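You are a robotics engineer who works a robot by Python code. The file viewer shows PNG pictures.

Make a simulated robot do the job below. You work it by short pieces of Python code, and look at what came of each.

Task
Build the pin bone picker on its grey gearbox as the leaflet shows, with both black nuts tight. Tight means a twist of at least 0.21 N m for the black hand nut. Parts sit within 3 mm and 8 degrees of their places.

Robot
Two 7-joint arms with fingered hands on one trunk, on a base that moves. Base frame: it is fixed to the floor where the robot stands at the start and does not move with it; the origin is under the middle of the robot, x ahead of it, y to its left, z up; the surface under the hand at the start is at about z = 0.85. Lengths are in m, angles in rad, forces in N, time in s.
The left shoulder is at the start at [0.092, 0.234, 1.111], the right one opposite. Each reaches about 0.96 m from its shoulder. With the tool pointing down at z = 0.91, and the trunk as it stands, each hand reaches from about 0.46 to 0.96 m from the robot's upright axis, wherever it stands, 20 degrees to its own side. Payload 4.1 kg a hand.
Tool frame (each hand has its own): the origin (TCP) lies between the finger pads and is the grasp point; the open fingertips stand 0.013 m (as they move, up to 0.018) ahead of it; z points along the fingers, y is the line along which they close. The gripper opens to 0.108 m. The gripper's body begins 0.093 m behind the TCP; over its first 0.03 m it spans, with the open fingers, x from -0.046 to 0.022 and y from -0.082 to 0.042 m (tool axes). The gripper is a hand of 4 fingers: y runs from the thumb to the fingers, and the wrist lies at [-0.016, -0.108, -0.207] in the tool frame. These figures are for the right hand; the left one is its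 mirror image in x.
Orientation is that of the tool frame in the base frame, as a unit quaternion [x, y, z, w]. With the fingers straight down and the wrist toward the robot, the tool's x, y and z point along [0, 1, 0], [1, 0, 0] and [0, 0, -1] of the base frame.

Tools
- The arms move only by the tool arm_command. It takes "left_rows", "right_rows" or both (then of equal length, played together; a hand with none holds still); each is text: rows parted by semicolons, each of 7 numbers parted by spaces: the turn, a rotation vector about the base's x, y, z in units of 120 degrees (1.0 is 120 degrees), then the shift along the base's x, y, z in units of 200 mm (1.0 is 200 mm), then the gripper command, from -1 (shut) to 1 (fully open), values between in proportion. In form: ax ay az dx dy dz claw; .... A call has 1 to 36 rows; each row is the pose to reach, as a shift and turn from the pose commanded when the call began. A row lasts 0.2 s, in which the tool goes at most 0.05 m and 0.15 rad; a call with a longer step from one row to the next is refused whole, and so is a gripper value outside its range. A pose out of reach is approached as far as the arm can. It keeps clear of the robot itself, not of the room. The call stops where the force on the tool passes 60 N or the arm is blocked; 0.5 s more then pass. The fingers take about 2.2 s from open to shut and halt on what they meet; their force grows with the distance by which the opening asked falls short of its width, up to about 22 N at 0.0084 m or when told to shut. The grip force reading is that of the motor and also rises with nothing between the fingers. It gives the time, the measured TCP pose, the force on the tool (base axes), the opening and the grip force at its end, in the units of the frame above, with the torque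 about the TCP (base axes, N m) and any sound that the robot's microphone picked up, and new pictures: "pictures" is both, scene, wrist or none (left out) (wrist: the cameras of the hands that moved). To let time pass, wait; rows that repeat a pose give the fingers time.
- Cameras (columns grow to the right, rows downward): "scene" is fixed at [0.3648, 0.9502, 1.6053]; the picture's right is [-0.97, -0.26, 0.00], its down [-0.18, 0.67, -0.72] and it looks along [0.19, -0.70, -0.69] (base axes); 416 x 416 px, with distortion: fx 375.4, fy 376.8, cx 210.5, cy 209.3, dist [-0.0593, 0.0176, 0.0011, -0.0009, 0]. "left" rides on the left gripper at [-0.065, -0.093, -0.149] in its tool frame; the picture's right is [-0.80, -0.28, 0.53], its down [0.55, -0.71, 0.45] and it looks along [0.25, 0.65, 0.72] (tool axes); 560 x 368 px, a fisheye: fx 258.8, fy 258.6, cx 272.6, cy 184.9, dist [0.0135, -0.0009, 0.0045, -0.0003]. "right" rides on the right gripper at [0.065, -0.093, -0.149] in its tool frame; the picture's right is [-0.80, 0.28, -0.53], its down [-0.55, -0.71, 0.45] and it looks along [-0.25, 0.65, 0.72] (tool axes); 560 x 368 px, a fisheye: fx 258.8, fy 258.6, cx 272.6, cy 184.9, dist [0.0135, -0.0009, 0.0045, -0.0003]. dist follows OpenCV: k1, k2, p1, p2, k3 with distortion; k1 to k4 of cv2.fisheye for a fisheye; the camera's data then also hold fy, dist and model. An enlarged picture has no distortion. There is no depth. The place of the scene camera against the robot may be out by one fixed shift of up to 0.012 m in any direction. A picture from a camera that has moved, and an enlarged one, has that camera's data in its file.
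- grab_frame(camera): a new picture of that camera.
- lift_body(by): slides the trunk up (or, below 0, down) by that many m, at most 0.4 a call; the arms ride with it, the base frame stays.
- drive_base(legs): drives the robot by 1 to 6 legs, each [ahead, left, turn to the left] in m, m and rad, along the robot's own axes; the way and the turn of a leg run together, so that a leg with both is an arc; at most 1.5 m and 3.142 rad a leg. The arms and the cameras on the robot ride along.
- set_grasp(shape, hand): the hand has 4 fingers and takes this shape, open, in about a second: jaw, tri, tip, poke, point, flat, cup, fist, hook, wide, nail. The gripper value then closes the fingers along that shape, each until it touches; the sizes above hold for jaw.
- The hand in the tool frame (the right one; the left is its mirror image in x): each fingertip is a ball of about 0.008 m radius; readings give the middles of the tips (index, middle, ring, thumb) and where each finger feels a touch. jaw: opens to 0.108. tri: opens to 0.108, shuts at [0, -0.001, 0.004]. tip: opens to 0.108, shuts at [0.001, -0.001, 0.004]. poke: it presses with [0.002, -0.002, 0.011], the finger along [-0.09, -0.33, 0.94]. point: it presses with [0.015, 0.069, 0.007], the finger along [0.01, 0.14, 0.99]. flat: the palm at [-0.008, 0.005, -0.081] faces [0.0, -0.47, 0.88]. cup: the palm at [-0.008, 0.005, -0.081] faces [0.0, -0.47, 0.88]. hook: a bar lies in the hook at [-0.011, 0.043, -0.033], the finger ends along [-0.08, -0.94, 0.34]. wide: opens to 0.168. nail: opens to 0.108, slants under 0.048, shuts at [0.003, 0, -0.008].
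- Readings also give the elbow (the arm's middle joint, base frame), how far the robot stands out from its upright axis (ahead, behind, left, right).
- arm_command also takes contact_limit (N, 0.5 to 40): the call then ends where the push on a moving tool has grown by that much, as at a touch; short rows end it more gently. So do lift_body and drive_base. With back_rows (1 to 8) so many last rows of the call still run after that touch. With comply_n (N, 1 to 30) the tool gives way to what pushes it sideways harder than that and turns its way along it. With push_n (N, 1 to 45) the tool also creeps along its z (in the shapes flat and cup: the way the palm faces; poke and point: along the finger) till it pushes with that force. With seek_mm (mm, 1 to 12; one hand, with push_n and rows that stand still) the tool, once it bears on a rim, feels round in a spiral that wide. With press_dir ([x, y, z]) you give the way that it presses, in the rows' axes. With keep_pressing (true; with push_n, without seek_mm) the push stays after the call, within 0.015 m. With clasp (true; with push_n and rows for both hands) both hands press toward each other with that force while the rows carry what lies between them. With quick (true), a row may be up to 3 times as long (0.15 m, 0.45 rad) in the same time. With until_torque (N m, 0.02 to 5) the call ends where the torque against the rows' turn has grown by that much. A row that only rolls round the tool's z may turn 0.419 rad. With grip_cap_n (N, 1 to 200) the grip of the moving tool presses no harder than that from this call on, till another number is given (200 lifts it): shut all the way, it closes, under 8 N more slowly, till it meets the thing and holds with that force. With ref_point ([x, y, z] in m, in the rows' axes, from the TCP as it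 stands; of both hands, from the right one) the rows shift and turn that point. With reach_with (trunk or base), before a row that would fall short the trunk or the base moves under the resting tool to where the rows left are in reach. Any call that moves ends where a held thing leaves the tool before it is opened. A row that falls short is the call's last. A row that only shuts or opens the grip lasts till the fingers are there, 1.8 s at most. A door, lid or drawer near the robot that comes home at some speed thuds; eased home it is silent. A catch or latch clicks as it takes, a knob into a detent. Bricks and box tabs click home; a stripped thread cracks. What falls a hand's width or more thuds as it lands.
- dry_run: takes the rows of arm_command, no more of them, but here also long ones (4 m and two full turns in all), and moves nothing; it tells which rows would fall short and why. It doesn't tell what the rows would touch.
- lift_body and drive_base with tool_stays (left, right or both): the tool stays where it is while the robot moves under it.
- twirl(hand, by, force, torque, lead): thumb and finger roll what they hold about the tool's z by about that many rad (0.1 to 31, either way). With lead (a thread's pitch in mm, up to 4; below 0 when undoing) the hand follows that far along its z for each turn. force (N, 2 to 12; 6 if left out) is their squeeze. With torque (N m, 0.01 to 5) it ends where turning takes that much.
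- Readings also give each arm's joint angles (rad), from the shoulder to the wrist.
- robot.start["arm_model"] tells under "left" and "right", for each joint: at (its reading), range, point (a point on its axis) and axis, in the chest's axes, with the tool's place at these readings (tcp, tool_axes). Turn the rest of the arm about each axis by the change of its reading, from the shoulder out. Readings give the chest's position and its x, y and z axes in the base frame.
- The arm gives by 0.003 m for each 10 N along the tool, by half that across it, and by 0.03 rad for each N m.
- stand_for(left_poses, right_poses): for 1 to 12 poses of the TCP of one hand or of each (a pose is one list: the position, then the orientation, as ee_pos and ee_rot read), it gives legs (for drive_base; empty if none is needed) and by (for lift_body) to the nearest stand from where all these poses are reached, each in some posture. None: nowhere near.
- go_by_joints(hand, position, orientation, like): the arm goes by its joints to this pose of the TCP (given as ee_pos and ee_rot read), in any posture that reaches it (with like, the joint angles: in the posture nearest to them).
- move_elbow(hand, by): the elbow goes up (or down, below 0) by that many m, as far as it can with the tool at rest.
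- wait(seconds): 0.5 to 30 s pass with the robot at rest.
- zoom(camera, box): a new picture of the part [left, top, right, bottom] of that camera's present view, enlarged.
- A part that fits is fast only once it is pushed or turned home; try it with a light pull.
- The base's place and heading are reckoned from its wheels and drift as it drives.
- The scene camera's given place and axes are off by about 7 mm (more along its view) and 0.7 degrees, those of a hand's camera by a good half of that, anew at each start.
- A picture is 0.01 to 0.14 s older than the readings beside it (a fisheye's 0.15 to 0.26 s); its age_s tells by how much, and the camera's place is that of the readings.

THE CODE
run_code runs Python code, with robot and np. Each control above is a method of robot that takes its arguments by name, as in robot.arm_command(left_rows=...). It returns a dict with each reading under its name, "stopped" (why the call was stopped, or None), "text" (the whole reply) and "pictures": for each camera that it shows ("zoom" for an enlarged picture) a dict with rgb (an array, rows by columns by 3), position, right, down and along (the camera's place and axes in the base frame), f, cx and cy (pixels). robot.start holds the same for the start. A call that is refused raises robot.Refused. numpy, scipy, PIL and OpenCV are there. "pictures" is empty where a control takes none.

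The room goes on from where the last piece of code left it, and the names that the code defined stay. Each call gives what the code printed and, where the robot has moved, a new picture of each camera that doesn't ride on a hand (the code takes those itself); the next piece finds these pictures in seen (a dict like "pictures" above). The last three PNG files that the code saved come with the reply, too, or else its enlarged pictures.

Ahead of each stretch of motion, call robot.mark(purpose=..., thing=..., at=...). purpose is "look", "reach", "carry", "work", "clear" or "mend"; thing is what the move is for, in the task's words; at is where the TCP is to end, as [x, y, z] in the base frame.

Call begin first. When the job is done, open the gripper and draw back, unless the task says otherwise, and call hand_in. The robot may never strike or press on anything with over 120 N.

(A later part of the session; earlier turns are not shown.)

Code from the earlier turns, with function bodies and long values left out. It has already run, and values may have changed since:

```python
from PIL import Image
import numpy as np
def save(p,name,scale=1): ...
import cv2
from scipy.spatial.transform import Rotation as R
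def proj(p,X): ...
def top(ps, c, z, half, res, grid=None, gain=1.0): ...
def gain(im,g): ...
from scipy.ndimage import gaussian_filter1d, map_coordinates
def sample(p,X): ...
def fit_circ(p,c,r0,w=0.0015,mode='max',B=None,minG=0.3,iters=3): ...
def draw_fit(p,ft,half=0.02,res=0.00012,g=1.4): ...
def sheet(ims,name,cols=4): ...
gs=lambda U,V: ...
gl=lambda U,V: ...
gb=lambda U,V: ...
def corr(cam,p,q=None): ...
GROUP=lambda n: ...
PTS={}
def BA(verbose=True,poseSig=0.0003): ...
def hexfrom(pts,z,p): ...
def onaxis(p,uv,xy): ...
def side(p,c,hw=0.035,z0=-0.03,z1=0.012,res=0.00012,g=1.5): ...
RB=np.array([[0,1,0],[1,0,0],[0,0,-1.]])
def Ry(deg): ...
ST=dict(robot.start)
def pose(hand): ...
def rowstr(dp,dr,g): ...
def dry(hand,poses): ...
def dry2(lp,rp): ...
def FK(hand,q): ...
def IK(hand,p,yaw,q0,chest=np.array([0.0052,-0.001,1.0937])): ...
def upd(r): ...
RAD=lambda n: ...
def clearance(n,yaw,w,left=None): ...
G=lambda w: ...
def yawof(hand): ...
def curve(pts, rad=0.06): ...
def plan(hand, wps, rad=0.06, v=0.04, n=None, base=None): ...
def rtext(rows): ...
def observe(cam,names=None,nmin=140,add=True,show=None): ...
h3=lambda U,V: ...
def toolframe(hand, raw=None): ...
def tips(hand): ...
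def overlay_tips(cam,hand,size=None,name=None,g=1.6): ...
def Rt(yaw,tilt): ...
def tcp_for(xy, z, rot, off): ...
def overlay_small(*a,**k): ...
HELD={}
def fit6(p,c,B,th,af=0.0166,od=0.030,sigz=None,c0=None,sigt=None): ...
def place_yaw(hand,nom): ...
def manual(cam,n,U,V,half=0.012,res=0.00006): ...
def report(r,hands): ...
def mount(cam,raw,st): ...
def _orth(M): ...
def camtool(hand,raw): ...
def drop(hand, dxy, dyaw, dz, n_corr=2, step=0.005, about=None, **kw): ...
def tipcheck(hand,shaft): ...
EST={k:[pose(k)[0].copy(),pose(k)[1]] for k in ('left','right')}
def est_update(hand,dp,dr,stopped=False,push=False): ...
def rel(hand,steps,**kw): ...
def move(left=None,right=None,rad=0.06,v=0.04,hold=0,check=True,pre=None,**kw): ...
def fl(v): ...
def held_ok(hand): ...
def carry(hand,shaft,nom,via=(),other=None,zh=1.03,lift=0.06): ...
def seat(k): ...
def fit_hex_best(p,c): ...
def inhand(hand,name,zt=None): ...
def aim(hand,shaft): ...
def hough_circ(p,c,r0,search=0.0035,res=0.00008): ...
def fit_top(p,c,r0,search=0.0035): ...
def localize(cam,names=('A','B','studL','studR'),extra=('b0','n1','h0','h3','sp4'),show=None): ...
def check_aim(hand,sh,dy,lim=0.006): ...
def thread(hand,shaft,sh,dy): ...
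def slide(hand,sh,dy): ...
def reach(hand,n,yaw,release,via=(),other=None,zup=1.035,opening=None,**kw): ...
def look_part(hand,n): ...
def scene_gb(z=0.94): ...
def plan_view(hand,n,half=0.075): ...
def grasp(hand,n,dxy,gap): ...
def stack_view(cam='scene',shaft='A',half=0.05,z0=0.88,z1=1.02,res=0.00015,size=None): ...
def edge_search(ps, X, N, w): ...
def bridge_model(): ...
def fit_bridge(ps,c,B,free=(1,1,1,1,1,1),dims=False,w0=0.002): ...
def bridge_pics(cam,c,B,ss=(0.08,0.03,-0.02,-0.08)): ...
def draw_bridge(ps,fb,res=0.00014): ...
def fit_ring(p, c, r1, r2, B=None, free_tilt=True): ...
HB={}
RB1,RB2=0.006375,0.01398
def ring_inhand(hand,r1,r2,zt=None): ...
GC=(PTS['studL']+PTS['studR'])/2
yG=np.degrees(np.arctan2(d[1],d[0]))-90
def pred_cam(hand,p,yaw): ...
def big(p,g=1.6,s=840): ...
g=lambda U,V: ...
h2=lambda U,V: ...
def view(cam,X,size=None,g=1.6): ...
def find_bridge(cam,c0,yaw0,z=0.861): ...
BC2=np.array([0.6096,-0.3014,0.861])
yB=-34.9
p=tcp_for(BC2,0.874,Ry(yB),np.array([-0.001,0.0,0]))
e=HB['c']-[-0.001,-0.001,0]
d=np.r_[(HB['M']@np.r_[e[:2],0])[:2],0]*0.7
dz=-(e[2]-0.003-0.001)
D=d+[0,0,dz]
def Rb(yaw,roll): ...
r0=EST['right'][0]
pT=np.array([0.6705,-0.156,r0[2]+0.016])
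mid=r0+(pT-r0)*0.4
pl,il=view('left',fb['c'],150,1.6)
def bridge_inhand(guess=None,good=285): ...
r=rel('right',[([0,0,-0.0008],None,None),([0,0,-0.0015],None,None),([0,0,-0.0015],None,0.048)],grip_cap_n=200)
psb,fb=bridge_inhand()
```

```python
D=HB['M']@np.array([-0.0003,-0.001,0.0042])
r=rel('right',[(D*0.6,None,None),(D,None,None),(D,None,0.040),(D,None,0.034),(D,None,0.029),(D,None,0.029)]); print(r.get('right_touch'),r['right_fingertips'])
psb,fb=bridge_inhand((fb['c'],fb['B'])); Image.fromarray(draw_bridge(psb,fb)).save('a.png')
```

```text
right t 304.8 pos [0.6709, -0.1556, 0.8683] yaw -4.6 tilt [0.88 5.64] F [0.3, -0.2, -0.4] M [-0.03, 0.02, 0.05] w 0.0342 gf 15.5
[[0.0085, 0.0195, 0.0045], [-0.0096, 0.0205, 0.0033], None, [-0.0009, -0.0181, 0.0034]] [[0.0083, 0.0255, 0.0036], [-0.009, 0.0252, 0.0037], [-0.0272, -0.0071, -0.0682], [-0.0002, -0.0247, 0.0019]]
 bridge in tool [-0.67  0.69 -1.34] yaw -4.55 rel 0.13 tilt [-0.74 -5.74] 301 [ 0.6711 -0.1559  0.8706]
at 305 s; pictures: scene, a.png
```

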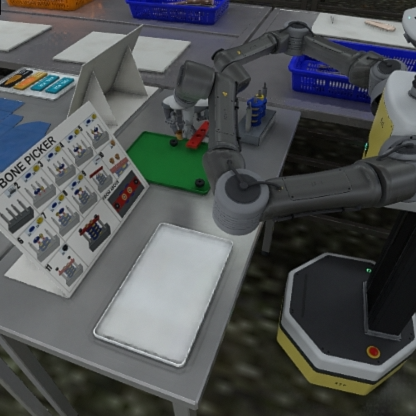

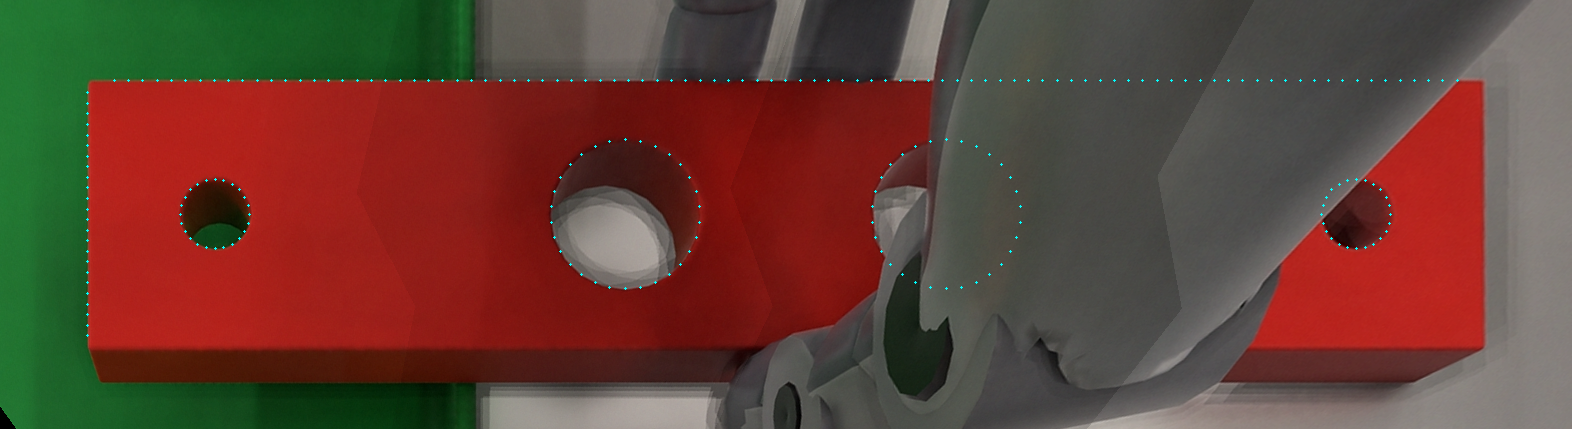

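```python
Bt=R.from_euler('z',yG,degrees=True).as_matrix()
rot=R.from_matrix(Bt@HB['B'].T); pR=tcp_for(GC,1.027,rot,HB['c']); r0=EST['right'][0]
robot.mark(purpose='carry',thing='red bridge',at=fl(np.r_[pR[:2],0.99]))
r=move(right=[(r0+[0,-0.003,0.07],Rb(-5,3),None),(np.array([0.585,-0.225,1.04]),rot,None),(pR,rot,None)],left=[(np.array([0.58,0.06,1.06]),-50,None)],rad=0.04,v=0.025)
print(r.get('right_touch'))
psb,fb=bridge_inhand(); Image.fromarray(draw_bridge(psb,fb)).save('a.png')
save(robot.grab_frame(camera='right')['pictures']['right'],'b.png',2); pl,il=view('left',GC,110); sheet([il],'c.png',1)
```

```text
left t 308.3 pos [0.5791, 0.0601, 1.0619] yaw -49.9 tilt [-0.04  0.11] F [-0.3, -0.3, -0.5] M [0.02, 0.0, 0.01] w 0.0202 gf 2.8
right t 308.3 pos [0.4935, -0.253, 1.0252] yaw -10.1 tilt [-0.07  0.09] F [0.6, 0.1, -1.0] M [0.0, -0.02, -0.01] w 0.0343 gf 14.2
   err mm [-0.9  0.1  1.9] rows 15
   err mm [ 1.  -1.6 -1.8] rows 15
[[0.0082, 0.019, 0.0045], [-0.0101, 0.0194, 0.0041], None, [-0.0024, -0.0197, 0.003]]
 bridge in tool [-1.07  0.43 -0.71] yaw -10.28 rel -0.16 tilt [ 0.54 -0.76] 314 [ 0.4935 -0.2538  1.0264]
at 308 s; pictures: scene, a.png, b.png, c.png
```

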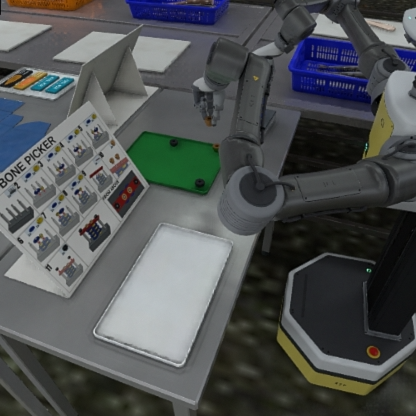

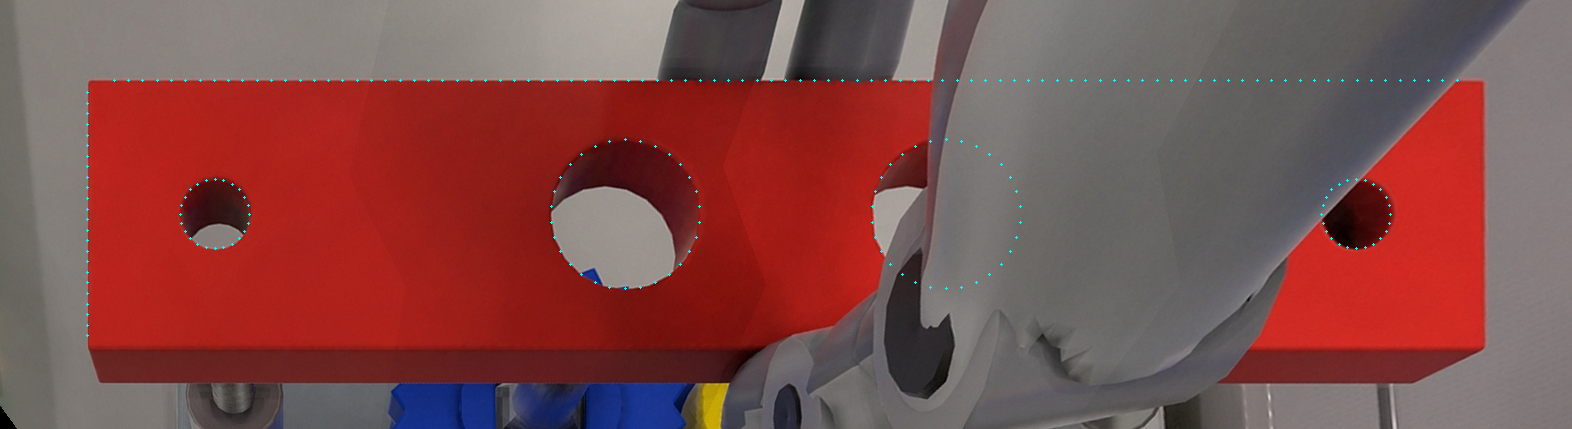

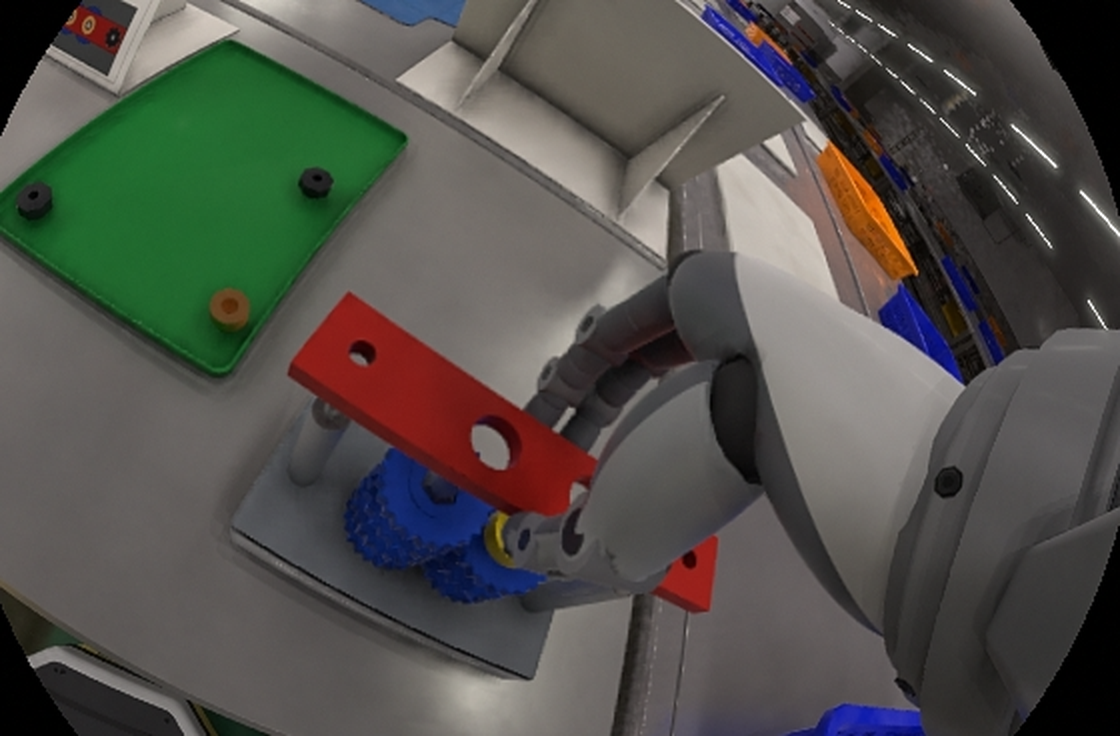

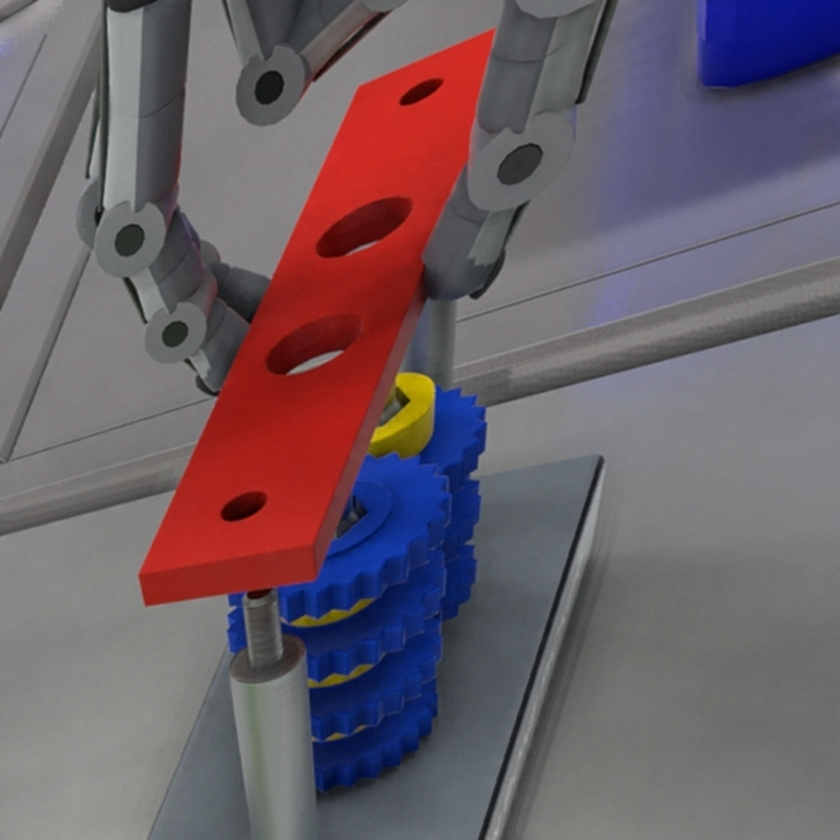

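```python
print(HELD['left']['c']*1e3)
p,f1=ring_inhand('left',RB1,RB2)
print(f1['score'],f1['n'])
p0,q=pose('left')
pv,im1=view('left',p0,size=130)
raw=robot.grab_frame(camera='left')['pictures']['left']
from PIL import Image
im2=draw_fit(p,f1,0.02,0.0001,2)
sheet([im1,im2,big(raw,1.6)],'a.png',3)
```

```text
[ 3.2528  3.4307 -1.3474]
 ring in tool [4.18 2.19 0.46] plane [ 3.31  1.02 -1.35] d 12.62 tilt [-0.9 -2. ] 228 bias -0.01
0.64743686 179
at 308 s; pictures: none, as the robot has not moved
```

View /tmp/a.png

```text
The path /tmp/a.png does not exist. Please provide a valid path.
```

View /workdir/runs/start0/a.png

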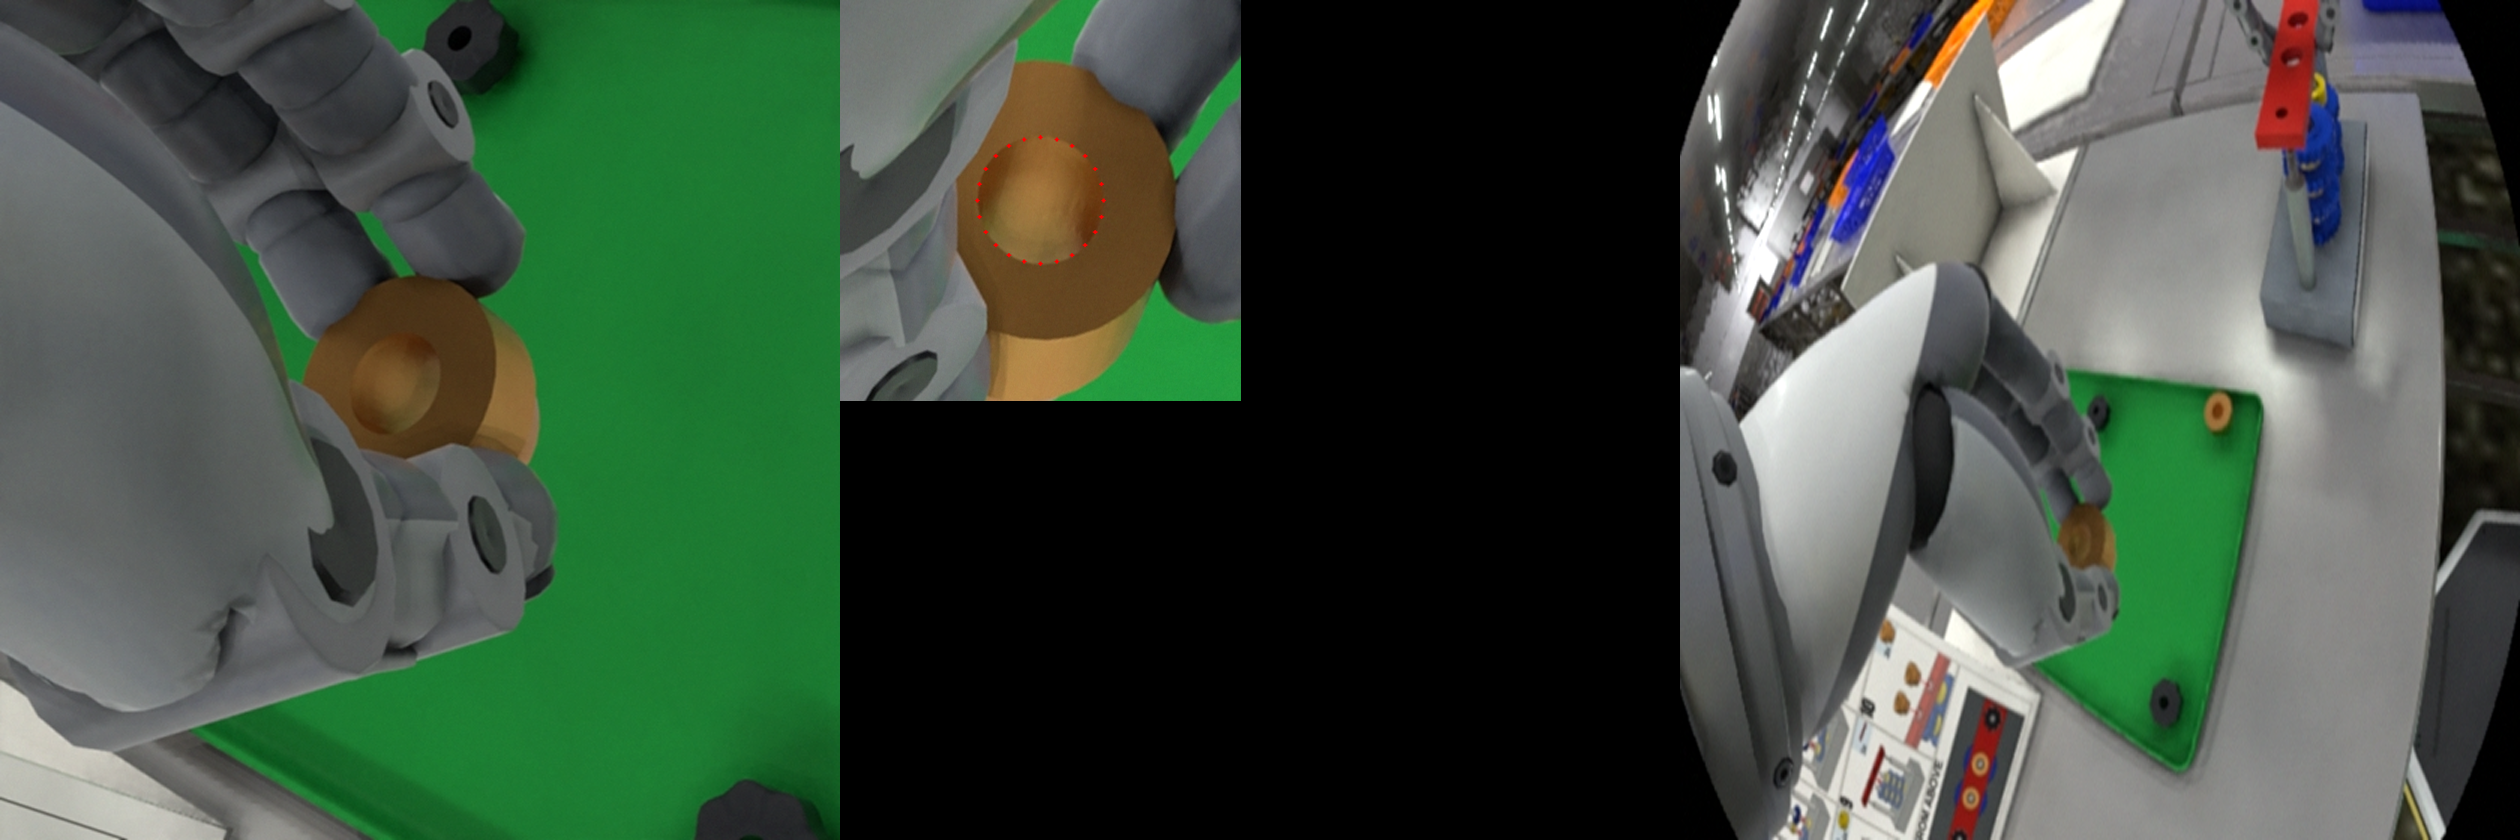

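```python
ps,fb=bridge_inhand()
ims=[]; PV={}
for cam in ('right','left','scene'):
    for n in ('studL','studR'):
        X=PTS[n]-[0,0,0.005]
        p,im=view(cam,X,size={'right':94,'left':62,'scene':50}[cam]); PV[cam,n]=p
        im=im.copy(); s=840/p['rgb'].shape[0]
        for zz,rr in ((1.0029,0.003),(1.0019,0.004),(0.982,0.004),(0.982,0.007)):
            for a in np.radians(np.arange(0,360,30)):
                u,v=proj(p,np.r_[PTS[n][:2]+rr*np.array([np.cos(a),np.sin(a)]),zz]); cv2.circle(im,(int((u+.5)*s),int((v+.5)*s)),1,(0,255,0),-1)
        ims.append(cv2.resize(im,(660,660),interpolation=cv2.INTER_AREA))
sheet([ims[0],ims[2],ims[4],ims[1],ims[3],ims[5]],'a.png',3)
```

```text
bridge in tool [-1.04  0.42 -0.71] yaw -10.29 rel -0.17 tilt [ 0.57 -0.78] 308 [ 0.4935 -0.2537  1.0264]
at 308 s; pictures: a.png
```

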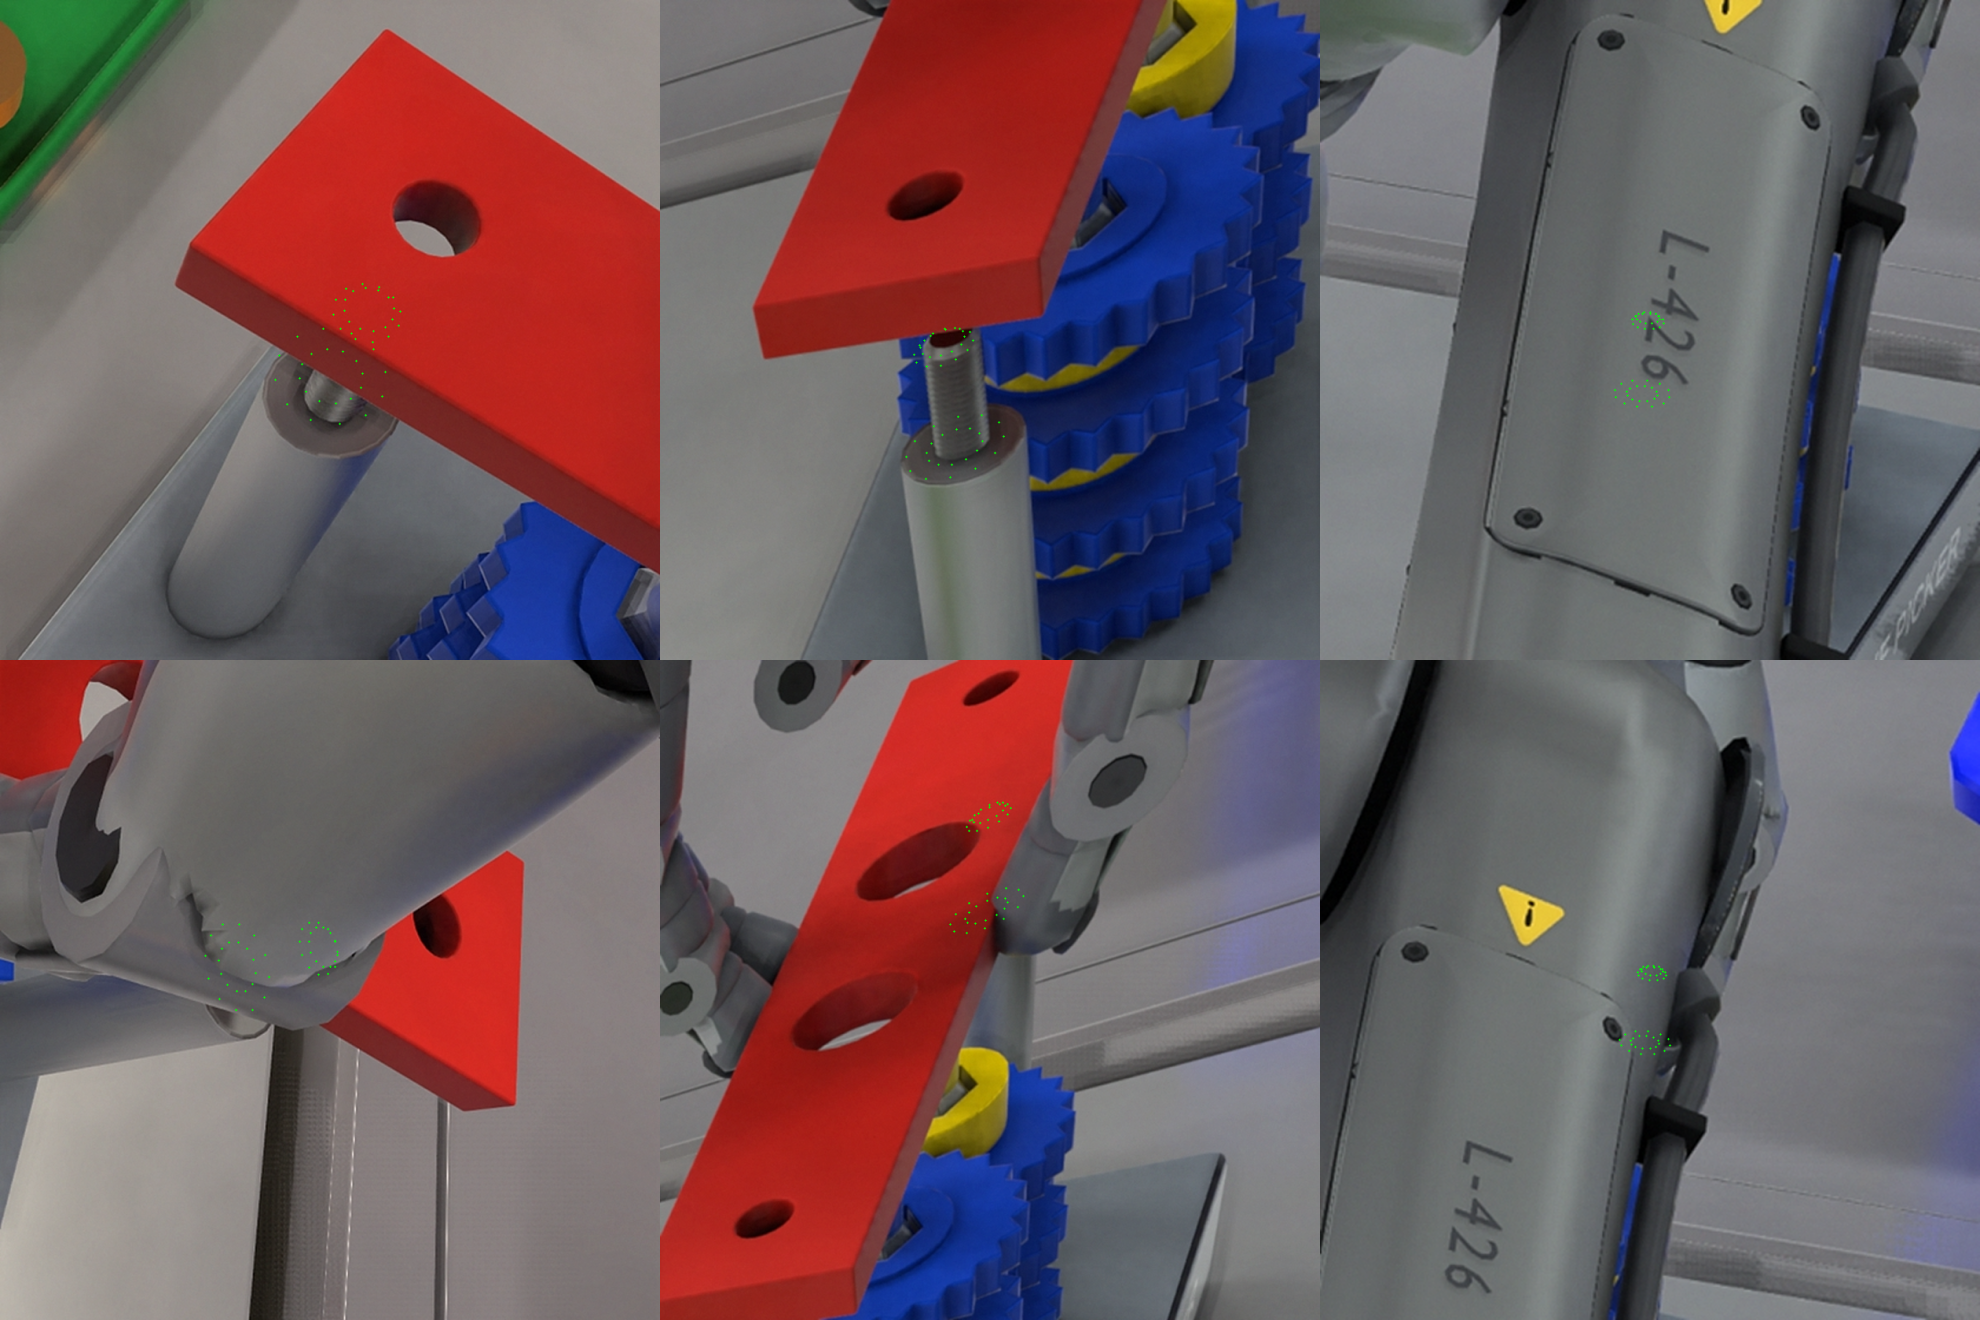

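```python
pr=PV['right','studL']; pl=PV['left','studL']
ims=[]
for p in (pr,pl):
    for z in (0.982,0.892 if p is pr else 1.0029):
        im=top(p,PTS['studL'][:2],z,0.016,0.00005,None,1.7).copy()
        cv2.drawMarker(im,(320,320),(0,255,0),cv2.MARKER_CROSS,20,1)
        for rr in (0.003,0.004,0.009): cv2.circle(im,(320,320),int(rr/0.00005),(0,255,0),1)
        ims.append(im)
sheet(ims,'a.png',2)
print(pr['position'],pl['position'])
```

```text
[ 0.4095 -0.1672  1.1798] [0.4689 0.0863 1.2092]
at 308 s; pictures: a.png
```

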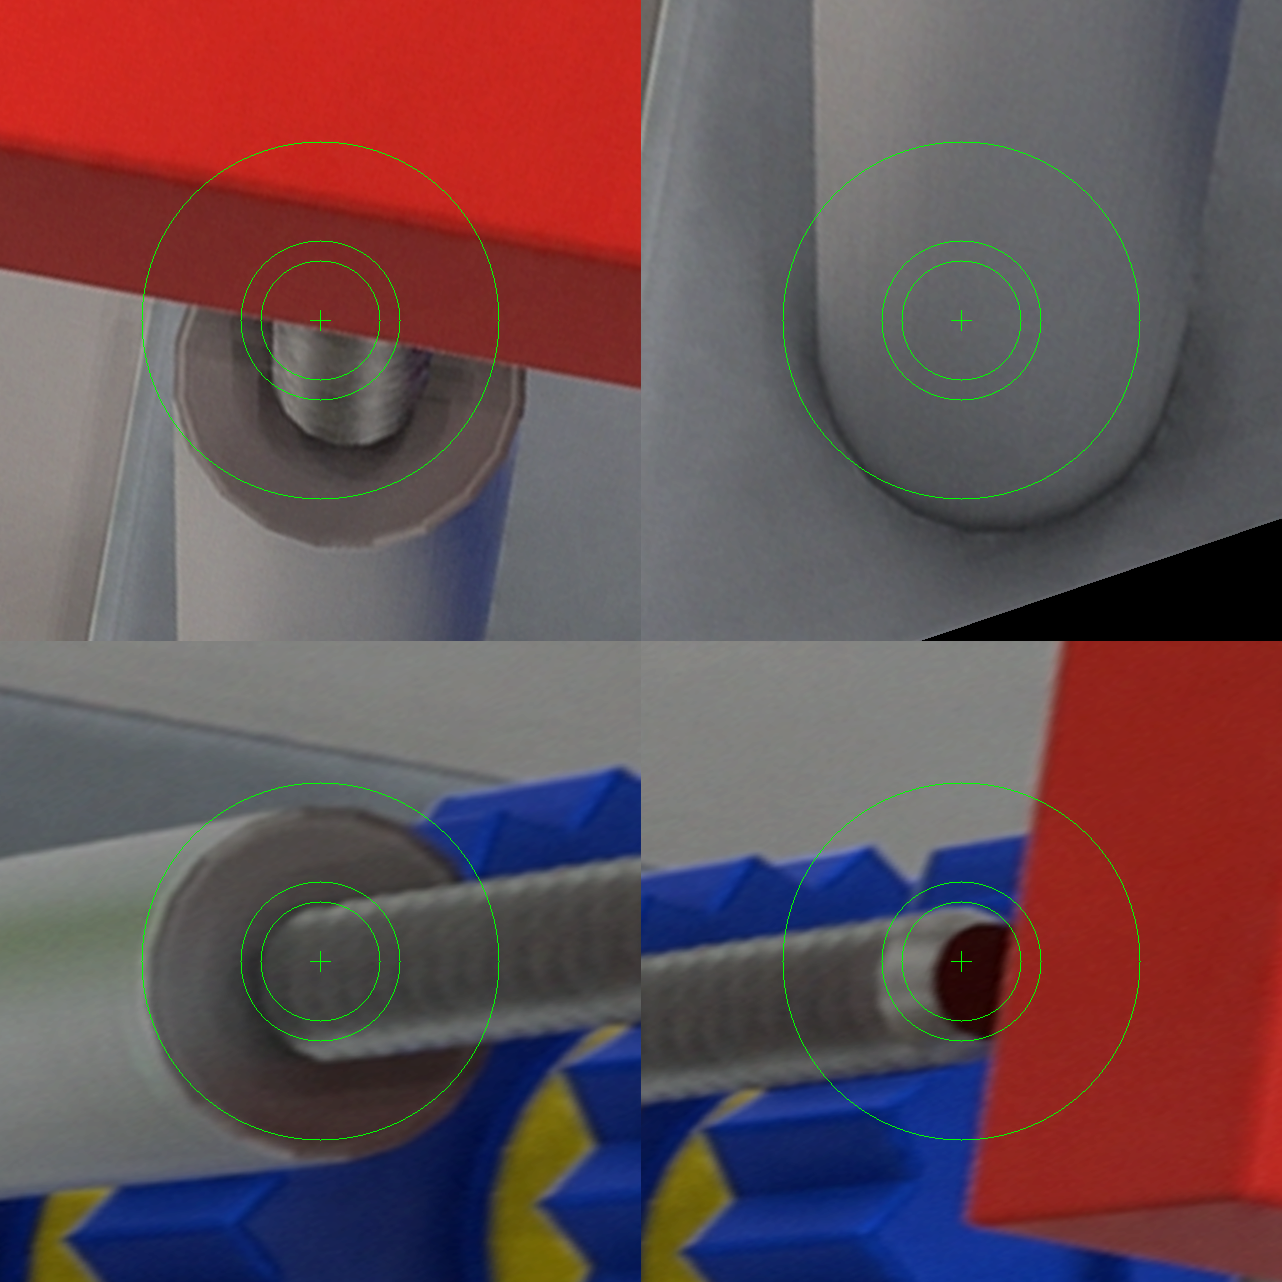

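```python
def stud_vs_hole(zs=0.9809):
    ps,fb=bridge_inhand()
    hL=fb['c']+0.0799*fb['B'][:,1]; hR=fb['c']-0.0799*fb['B'][:,1]
    pr,_=view('right',PTS['studL']-[0,0,0.015],size=94)
    pl,_=view('left',PTS['studL']+[0,0,0.0],size=62)
    psl=bridge_pics('left',fb['c'],fb['B'],ss=(0.08,0.03,-0.02,-0.08))
    psl=[pl]+psl
    best=None
    for dx in (0,0.0015,-0.0015):
        for dy in (0,0.0015,-0.0015):
            f0=fit_bridge(psl,fb['c']+[dx,dy,0],fb['B'],free=(1,1,0,0,0,1),w0=0.0015); f1=fit_bridge(psl,f0['c'],f0['B'],free=(1,1,1,0,0,1),w0=0.0007)
            if best is None or f1['n']>best['n']: best=f1
    fl_=best; hLl=fl_['c']+0.0799*fl_['B'][:,1]
    print('left cam bridge',fl_['c'],fl_['yaw'],fl_['n'],'hole',hLl,' right cam hole',hL)
    return ps,fb,pr,pl,psl,fl_,hL,hLl
ps,fb,pr,pl,psl,fl_,hL,hLl=stud_vs_hole()
fs=fit_circ(pr,np.r_[PTS['studL'][:2]+[-0.002,-0.0015],0.9809],0.0088,w=0.0006,minG=0.5); print('right shoulder',fs)
fs2=fit_circ(pl,np.r_[PTS['studL'][:2]+[-0.001,-0.0015],0.9809],0.0088,w=0.0006,minG=0.5); print('left shoulder',fs2)
ft=fit_circ(pl,PTS['studL']+[-0.001,-0.0015,0],0.003,w=0.0004,minG=0.5); print('left top',ft)
fh=fit_circ(pl,hLl,0.00485,w=0.0008,minG=0.5); print('left hole',fh)
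sheet([draw_bridge(psl,fl_)],'a.png',1)
sheet([draw_fit(pr,fs,0.014,0.00007),draw_fit(pl,fs2,0.014,0.00007),draw_fit(pl,ft,0.014,0.00007),draw_fit(pl,fh,0.014,0.00007)],'b.png',4)
```

```text
bridge in tool [-1.06  0.44 -0.67] yaw -10.31 rel -0.18 tilt [ 0.49 -0.74] 310 [ 0.4935 -0.2537  1.0263]
left cam bridge [ 0.4931 -0.253   1.0273] -10.2587768715752 282 hole [ 0.5074 -0.1743  1.0282]  right cam hole [ 0.5078 -0.1751  1.0272]
right shoulder {'c': array([ 0.5051, -0.1749,  0.9809]), 'd': np.float64(0.01744723336129342), 'n': 90, 'uv': array([301.6334, 306.2414])}
left shoulder {'c': array([ 0.5063, -0.1751,  0.9809]), 'd': np.float64(0.017814346796387454), 'n': 135, 'uv': array([259.6288, 397.1623])}
left top {'c': array([ 0.5062, -0.175 ,  1.0029]), 'd': np.float64(0.005752023640841793), 'n': 111, 'uv': array([249.9424, 304.1438])}
left hole {'c': array([ 0.5075, -0.1743,  1.0282]), 'd': np.float64(0.009603337273441636), 'n': 162, 'uv': array([228.1282, 187.1617])}
at 308 s; pictures: a.png, b.png
```

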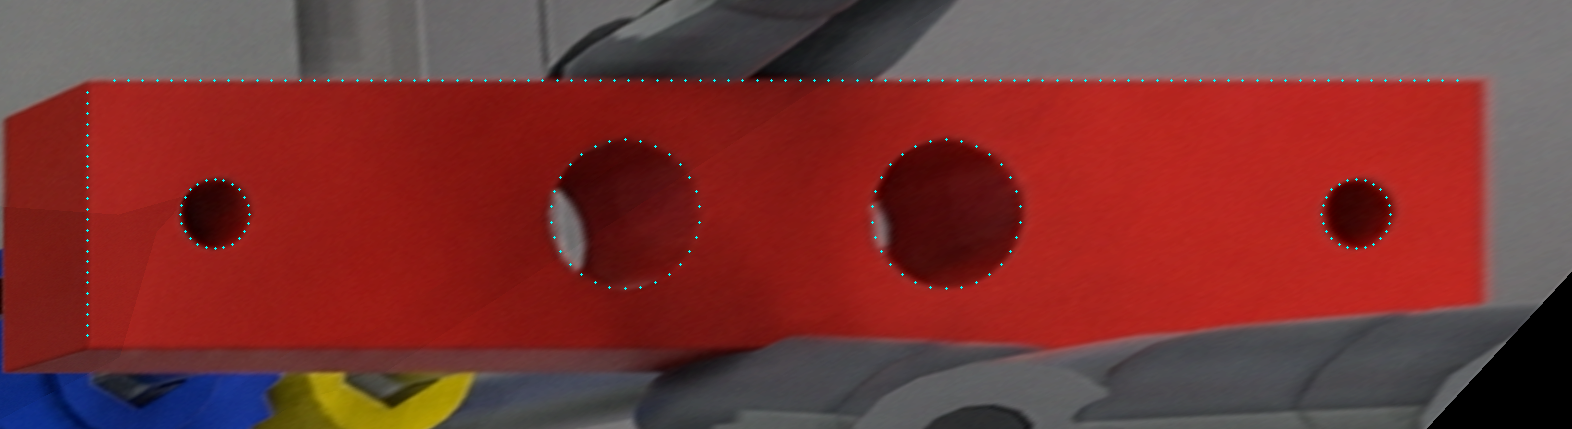

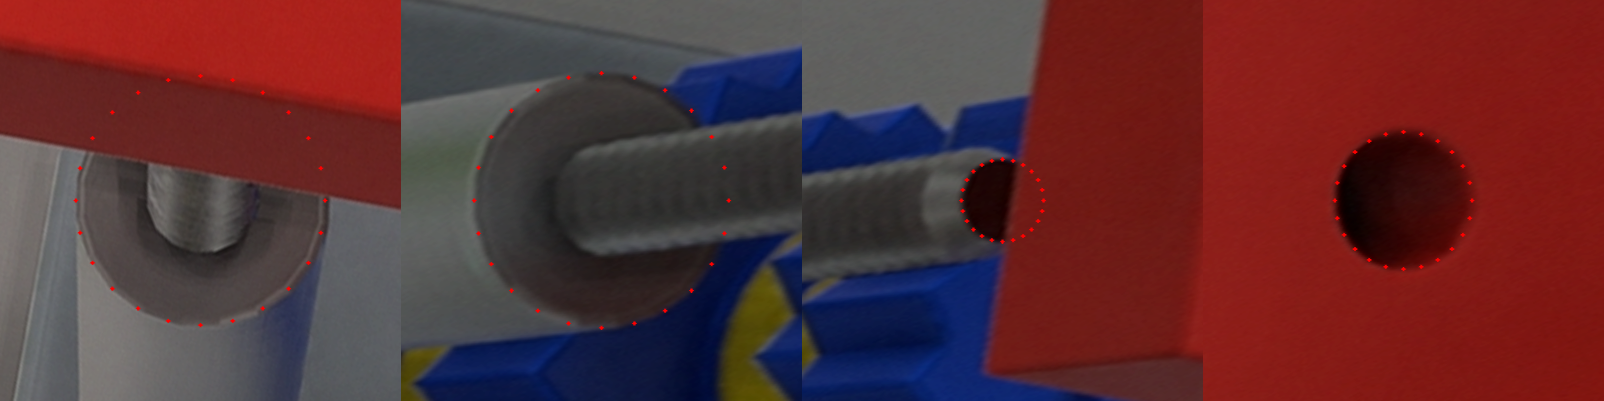

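```python
robot.mark(purpose='carry',thing='red bridge',at=[0.492,-0.253,0.990])
r=drop('right',[-0.0015,0.0],0.05,-0.011,step=0.004,contact_limit=5)
ps,fb,pr,pl,psl,fl_,hL,hLl=stud_vs_hole()
def offs():
    fs=fit_top(pr,np.r_[PTS['studL'][:2]+[-0.0015,-0.001],0.9809],0.0088,search=0.002); print('right shoulder',fs)
    fs2=fit_top(pl,np.r_[PTS['studL'][:2]+[-0.001,-0.001],0.9809],0.0088,search=0.003); print('left shoulder',fs2)
    fh=fit_circ(pl,hLl,0.00485,w=0.0008,minG=0.5)
    oL=(fh['c']-fs2['c'])[:2]; oR=(hL-fs['c'])[:2]
    pp=lambda p:(lambda d:np.array([-d[1],d[0]])/np.linalg.norm(d))((PTS['studL']-p['position'])[:2])
    o=np.linalg.solve(np.array([pp(pl),pp(pr)]),[pp(pl)@oL,pp(pr)@oR]); print('left',oL*1e3,'right',oR*1e3,'both',o*1e3)
    sheet([draw_fit(pr,fs,0.014,0.00007),draw_fit(pl,fs2,0.014,0.00007),draw_fit(pl,fh,0.014,0.00007)],'b.png',4)
offs()
print(ST['left_width'],ST['left_grasp_force'])
```

```text
right t 309.4 pos [0.4903, -0.2511, 1.0164] yaw -10.1 tilt [-0.15  0.18] F [0.2, 1.2, -1.4] M [-0.01, 0.0, 0.0] w 0.0344 gf 13.6
 bridge in tool [-0.7   0.18 -0.72] yaw -9.40 rel 0.75 tilt [ 0.59 -0.49] 307 [ 0.4909 -0.2515  1.0158]
left cam bridge [ 0.49   -0.2535  1.0162] -9.451546044578576 288 hole [ 0.5032 -0.1746  1.0167]  right cam hole [ 0.5039 -0.1727  1.0163]
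right shoulder {'c': array([ 0.5058, -0.1739,  0.9809]), 'd': np.float64(0.017569355805809567), 'n': 135, 'uv': array([293.1161, 305.3246]), 'score': np.float32(0.07883324)}
left shoulder {'c': array([ 0.5063, -0.1744,  0.9809]), 'd': np.float64(0.017790472395480803), 'n': 173, 'uv': array([257.744 , 400.4544]), 'score': np.float32(0.5813172)}
left [-3.0689 -0.3144] right [-1.8876  1.2333] both [-3.3143  1.3514]
0.0202 3.0
at 309 s; pictures: scene, b.png
```

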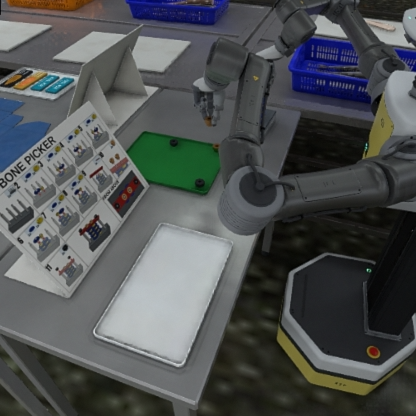

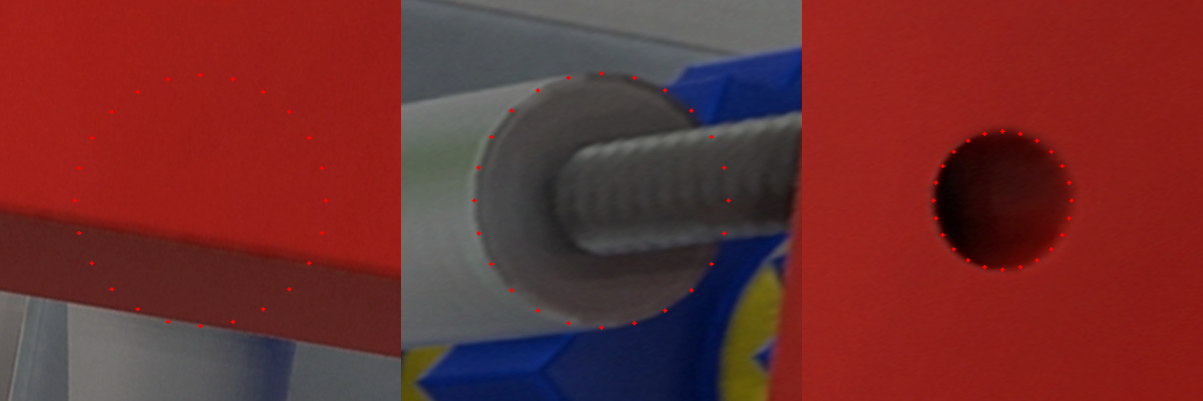

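```python
print(ST['right_fingertips'],ST['right_touch'])
def cyl_lat(p,xy,r,z0,z1,w=0.003,ret=False):
    # sideways offset (mm) of an upright cylinder's two outlines in picture p
    d=np.array(xy)-p['position'][:2]; D=np.linalg.norm(d); d/=D; n=np.array([-d[1],d[0]])
    t=np.arange(-r-w-0.002,r+w+0.002,0.00005); zs=np.linspace(z0,z1,60)
    X=np.concatenate([np.broadcast_to(np.array(xy)+t[:,None]*n,(len(zs),len(t),2)),np.broadcast_to(zs[:,None,None],(len(zs),len(t),1))],2)
    I,uv=sample(p,X); G=np.linalg.norm(gaussian_filter1d(I,2.5,axis=1,order=1,mode='nearest'),axis=2); g=np.median(G,0)
    re=r/np.sqrt(1-(r/D)**2); out=[]
    for s in (-1,1):
        m=np.abs(t-s*re)<w; j=np.nonzero(m)[0][g[m].argmax()]; out.append((t[j]-s*re)*1e3)
    im=cv2.resize(gain(np.clip(I,0,255).astype(np.uint8),1.7),(len(t),240))
    for s,o in zip((-1,1),out):
        j=int(round((o*1e-3+s*re-t[0])/0.00005)); im[::6,j]=(0,255,0)
    return np.array(out),n,im
pA,imA=view('right',PTS['studL']-[0,0,0.06],size=94)
pB,imB=view('right',PTS['studR']-[0,0,0.05],size=94)
oA,nA,iA=cyl_lat(pA,PTS['studL'][:2],0.0089,0.90,0.95); print(oA,nA)
oB,nB,iB=cyl_lat(pB,PTS['studR'][:2],0.0089,0.92,0.97); print(oB,nB)
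pC,imC=view('left',PTS['studL']-[0,0,0.035],size=62)
oC,nC,iC=cyl_lat(pC,PTS['studL'][:2],0.0089,0.94,0.975); print(oC,nC)
sheet([imA,imB],'a.png',2); sheet([iA,iB,iC],'b.png',3)
```

```text
[[0.0098, 0.0246, 0.0038], [-0.0093, 0.0245, 0.0036], [-0.0268, -0.0048, -0.0708], [-0.0019, -0.0247, 0.003]] [[0.0101, 0.0187, 0.0036], [-0.0092, 0.019, 0.0044], None, [-0.0013, -0.0188, 0.0027]]
[-0.0645  0.0645] [0.0825 0.9966]
[-0.4391 -2.9609] [0.9183 0.3959]
[-1.0449 -0.9051] [0.9893 0.1458]
at 309 s; pictures: a.png, b.png
```

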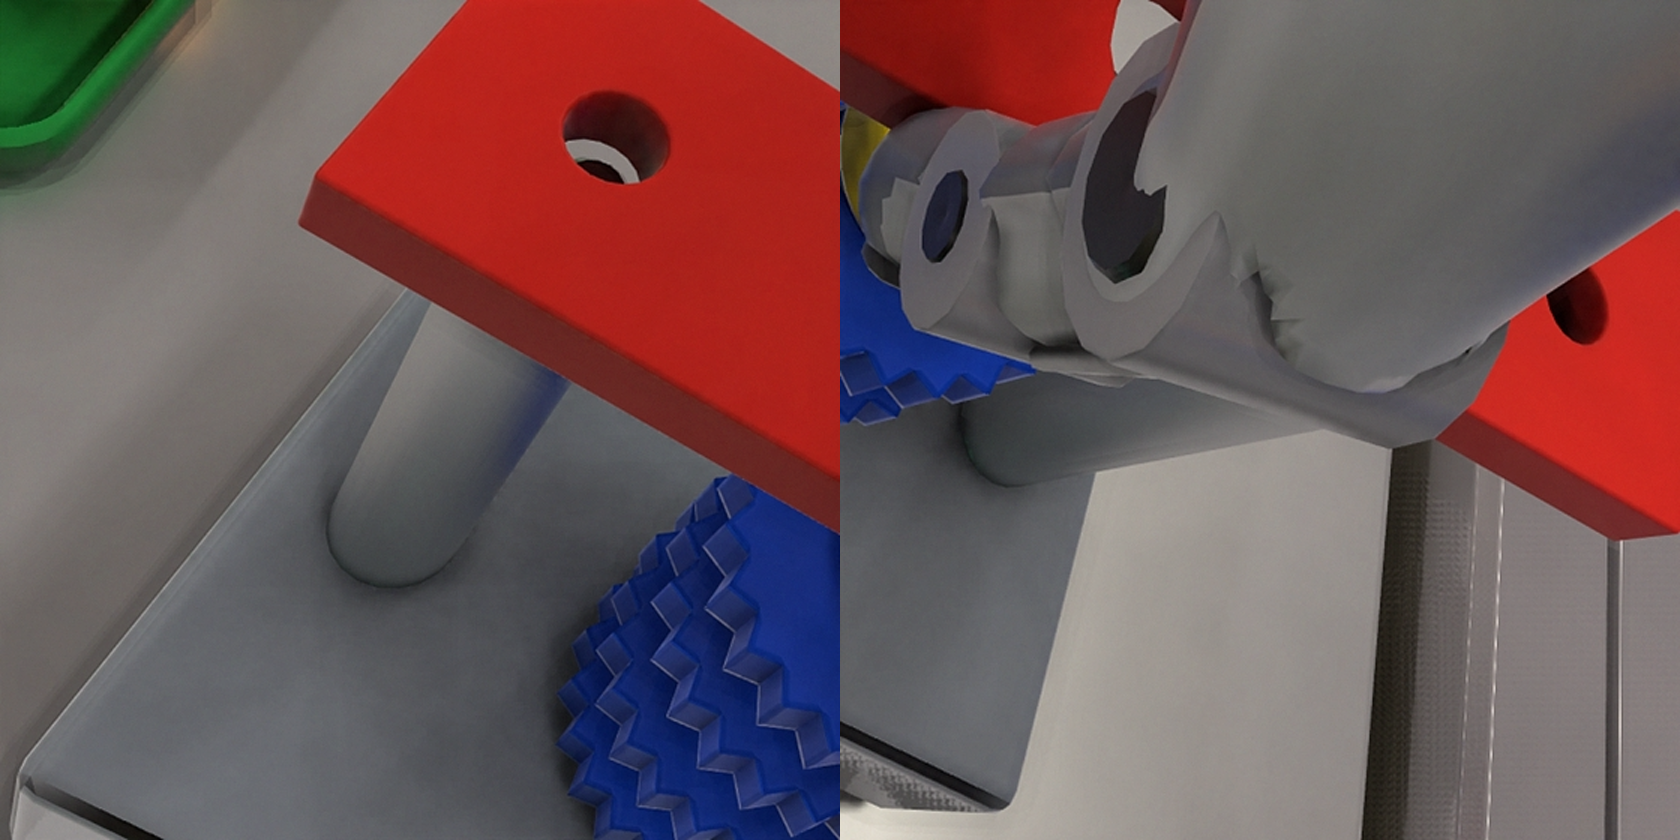

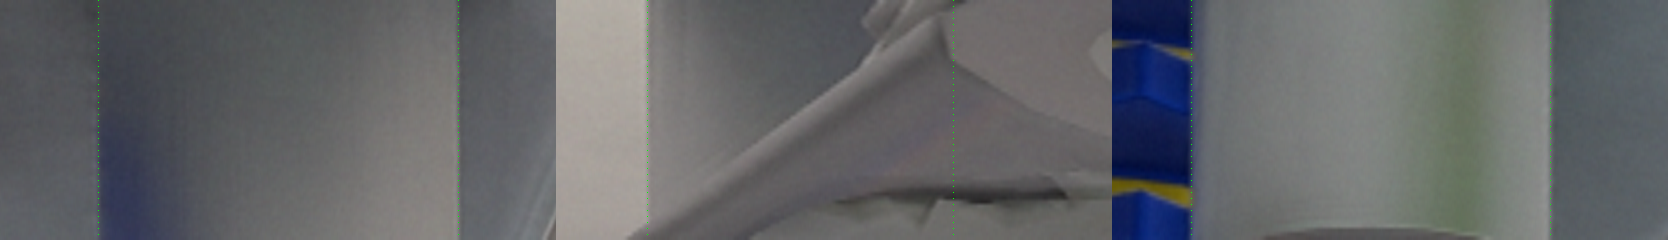

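```python
def bridge_off():
    ps,fb,pr,pl,psl,fl_,hL,hLl=stud_vs_hole()
    hR=fb['c']-0.0799*fb['B'][:,1]
    pA,imA=view('right',PTS['studL']-[0,0,0.06],size=94); pB,imB=view('right',PTS['studR']-[0,0,0.05],size=94); pC,imC=view('left',PTS['studL']-[0,0,0.035],size=62)
    oA,nA,iA=cyl_lat(pA,PTS['studL'][:2],0.0089,0.90,0.94); oB,nB,iB=cyl_lat(pB,PTS['studR'][:2],0.0089,0.92,0.96); oC,nC,iC=cyl_lat(pC,PTS['studL'][:2],0.0089,0.94,0.975)
    a=1e3*nA@(hL-PTS['studL'])[:2]-oA.mean(); c=1e3*nC@(hLl-PTS['studL'])[:2]-oC.mean(); b=1e3*nB@(hR-PTS['studR'])[:2]-oB[0]
    oL=np.linalg.solve(np.array([nA,nC]),[a,c]); dyaw=(fb['yaw']+fl_['yaw'])/2-yG
    oR=oL+159.8*np.radians(dyaw)*np.array([np.cos(np.radians(yG)),np.sin(np.radians(yG))])
    print('posts',oA,oB,oC,'\n left hole off',oL.round(2),'right hole off',oR.round(2),'(direct lateral %.2f vs %.2f)'%(b,nB@oR),'dyaw %.2f'%dyaw,'z',fb['c'][2],fl_['c'][2])
    sheet([imA,big(pl)],'a.png',2)
    return oL,oR,dyaw
r=drop('right',[0.0019,-0.0007],-0.8,-0.0015,step=0.004,contact_limit=4)
oL,oR,dy_=bridge_off()
```

```text
right t 310.5 pos [0.4931, -0.2526, 1.0149] yaw -11.0 tilt [-0.25 -0.06] F [0.3, -0.3, -2.0] M [-0.01, -0.03, 0.01] w 0.0344 gf 13.3
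 bridge in tool [-0.72  0.21 -0.79] yaw -10.28 rel 0.74 tilt [ 0.58 -0.39] 298 [ 0.4924 -0.2538  1.0157]
left cam bridge [ 0.493  -0.2541  1.0156] -10.27095658335551 279 hole [ 0.5073 -0.1755  1.016 ]  right cam hole [ 0.5067 -0.1751  1.0161]
posts [-0.9125 -0.5875] [-1.8889 -2.8111] [-1.0449 -0.9051] 
 left hole off [ 0.95 -0.95] right hole off [ 0.79 -0.92] (direct lateral 0.62 vs 0.37) dyaw -0.06 z 1.0157182445704949 1.0156472001623564
at 310 s; pictures: scene, a.png
```

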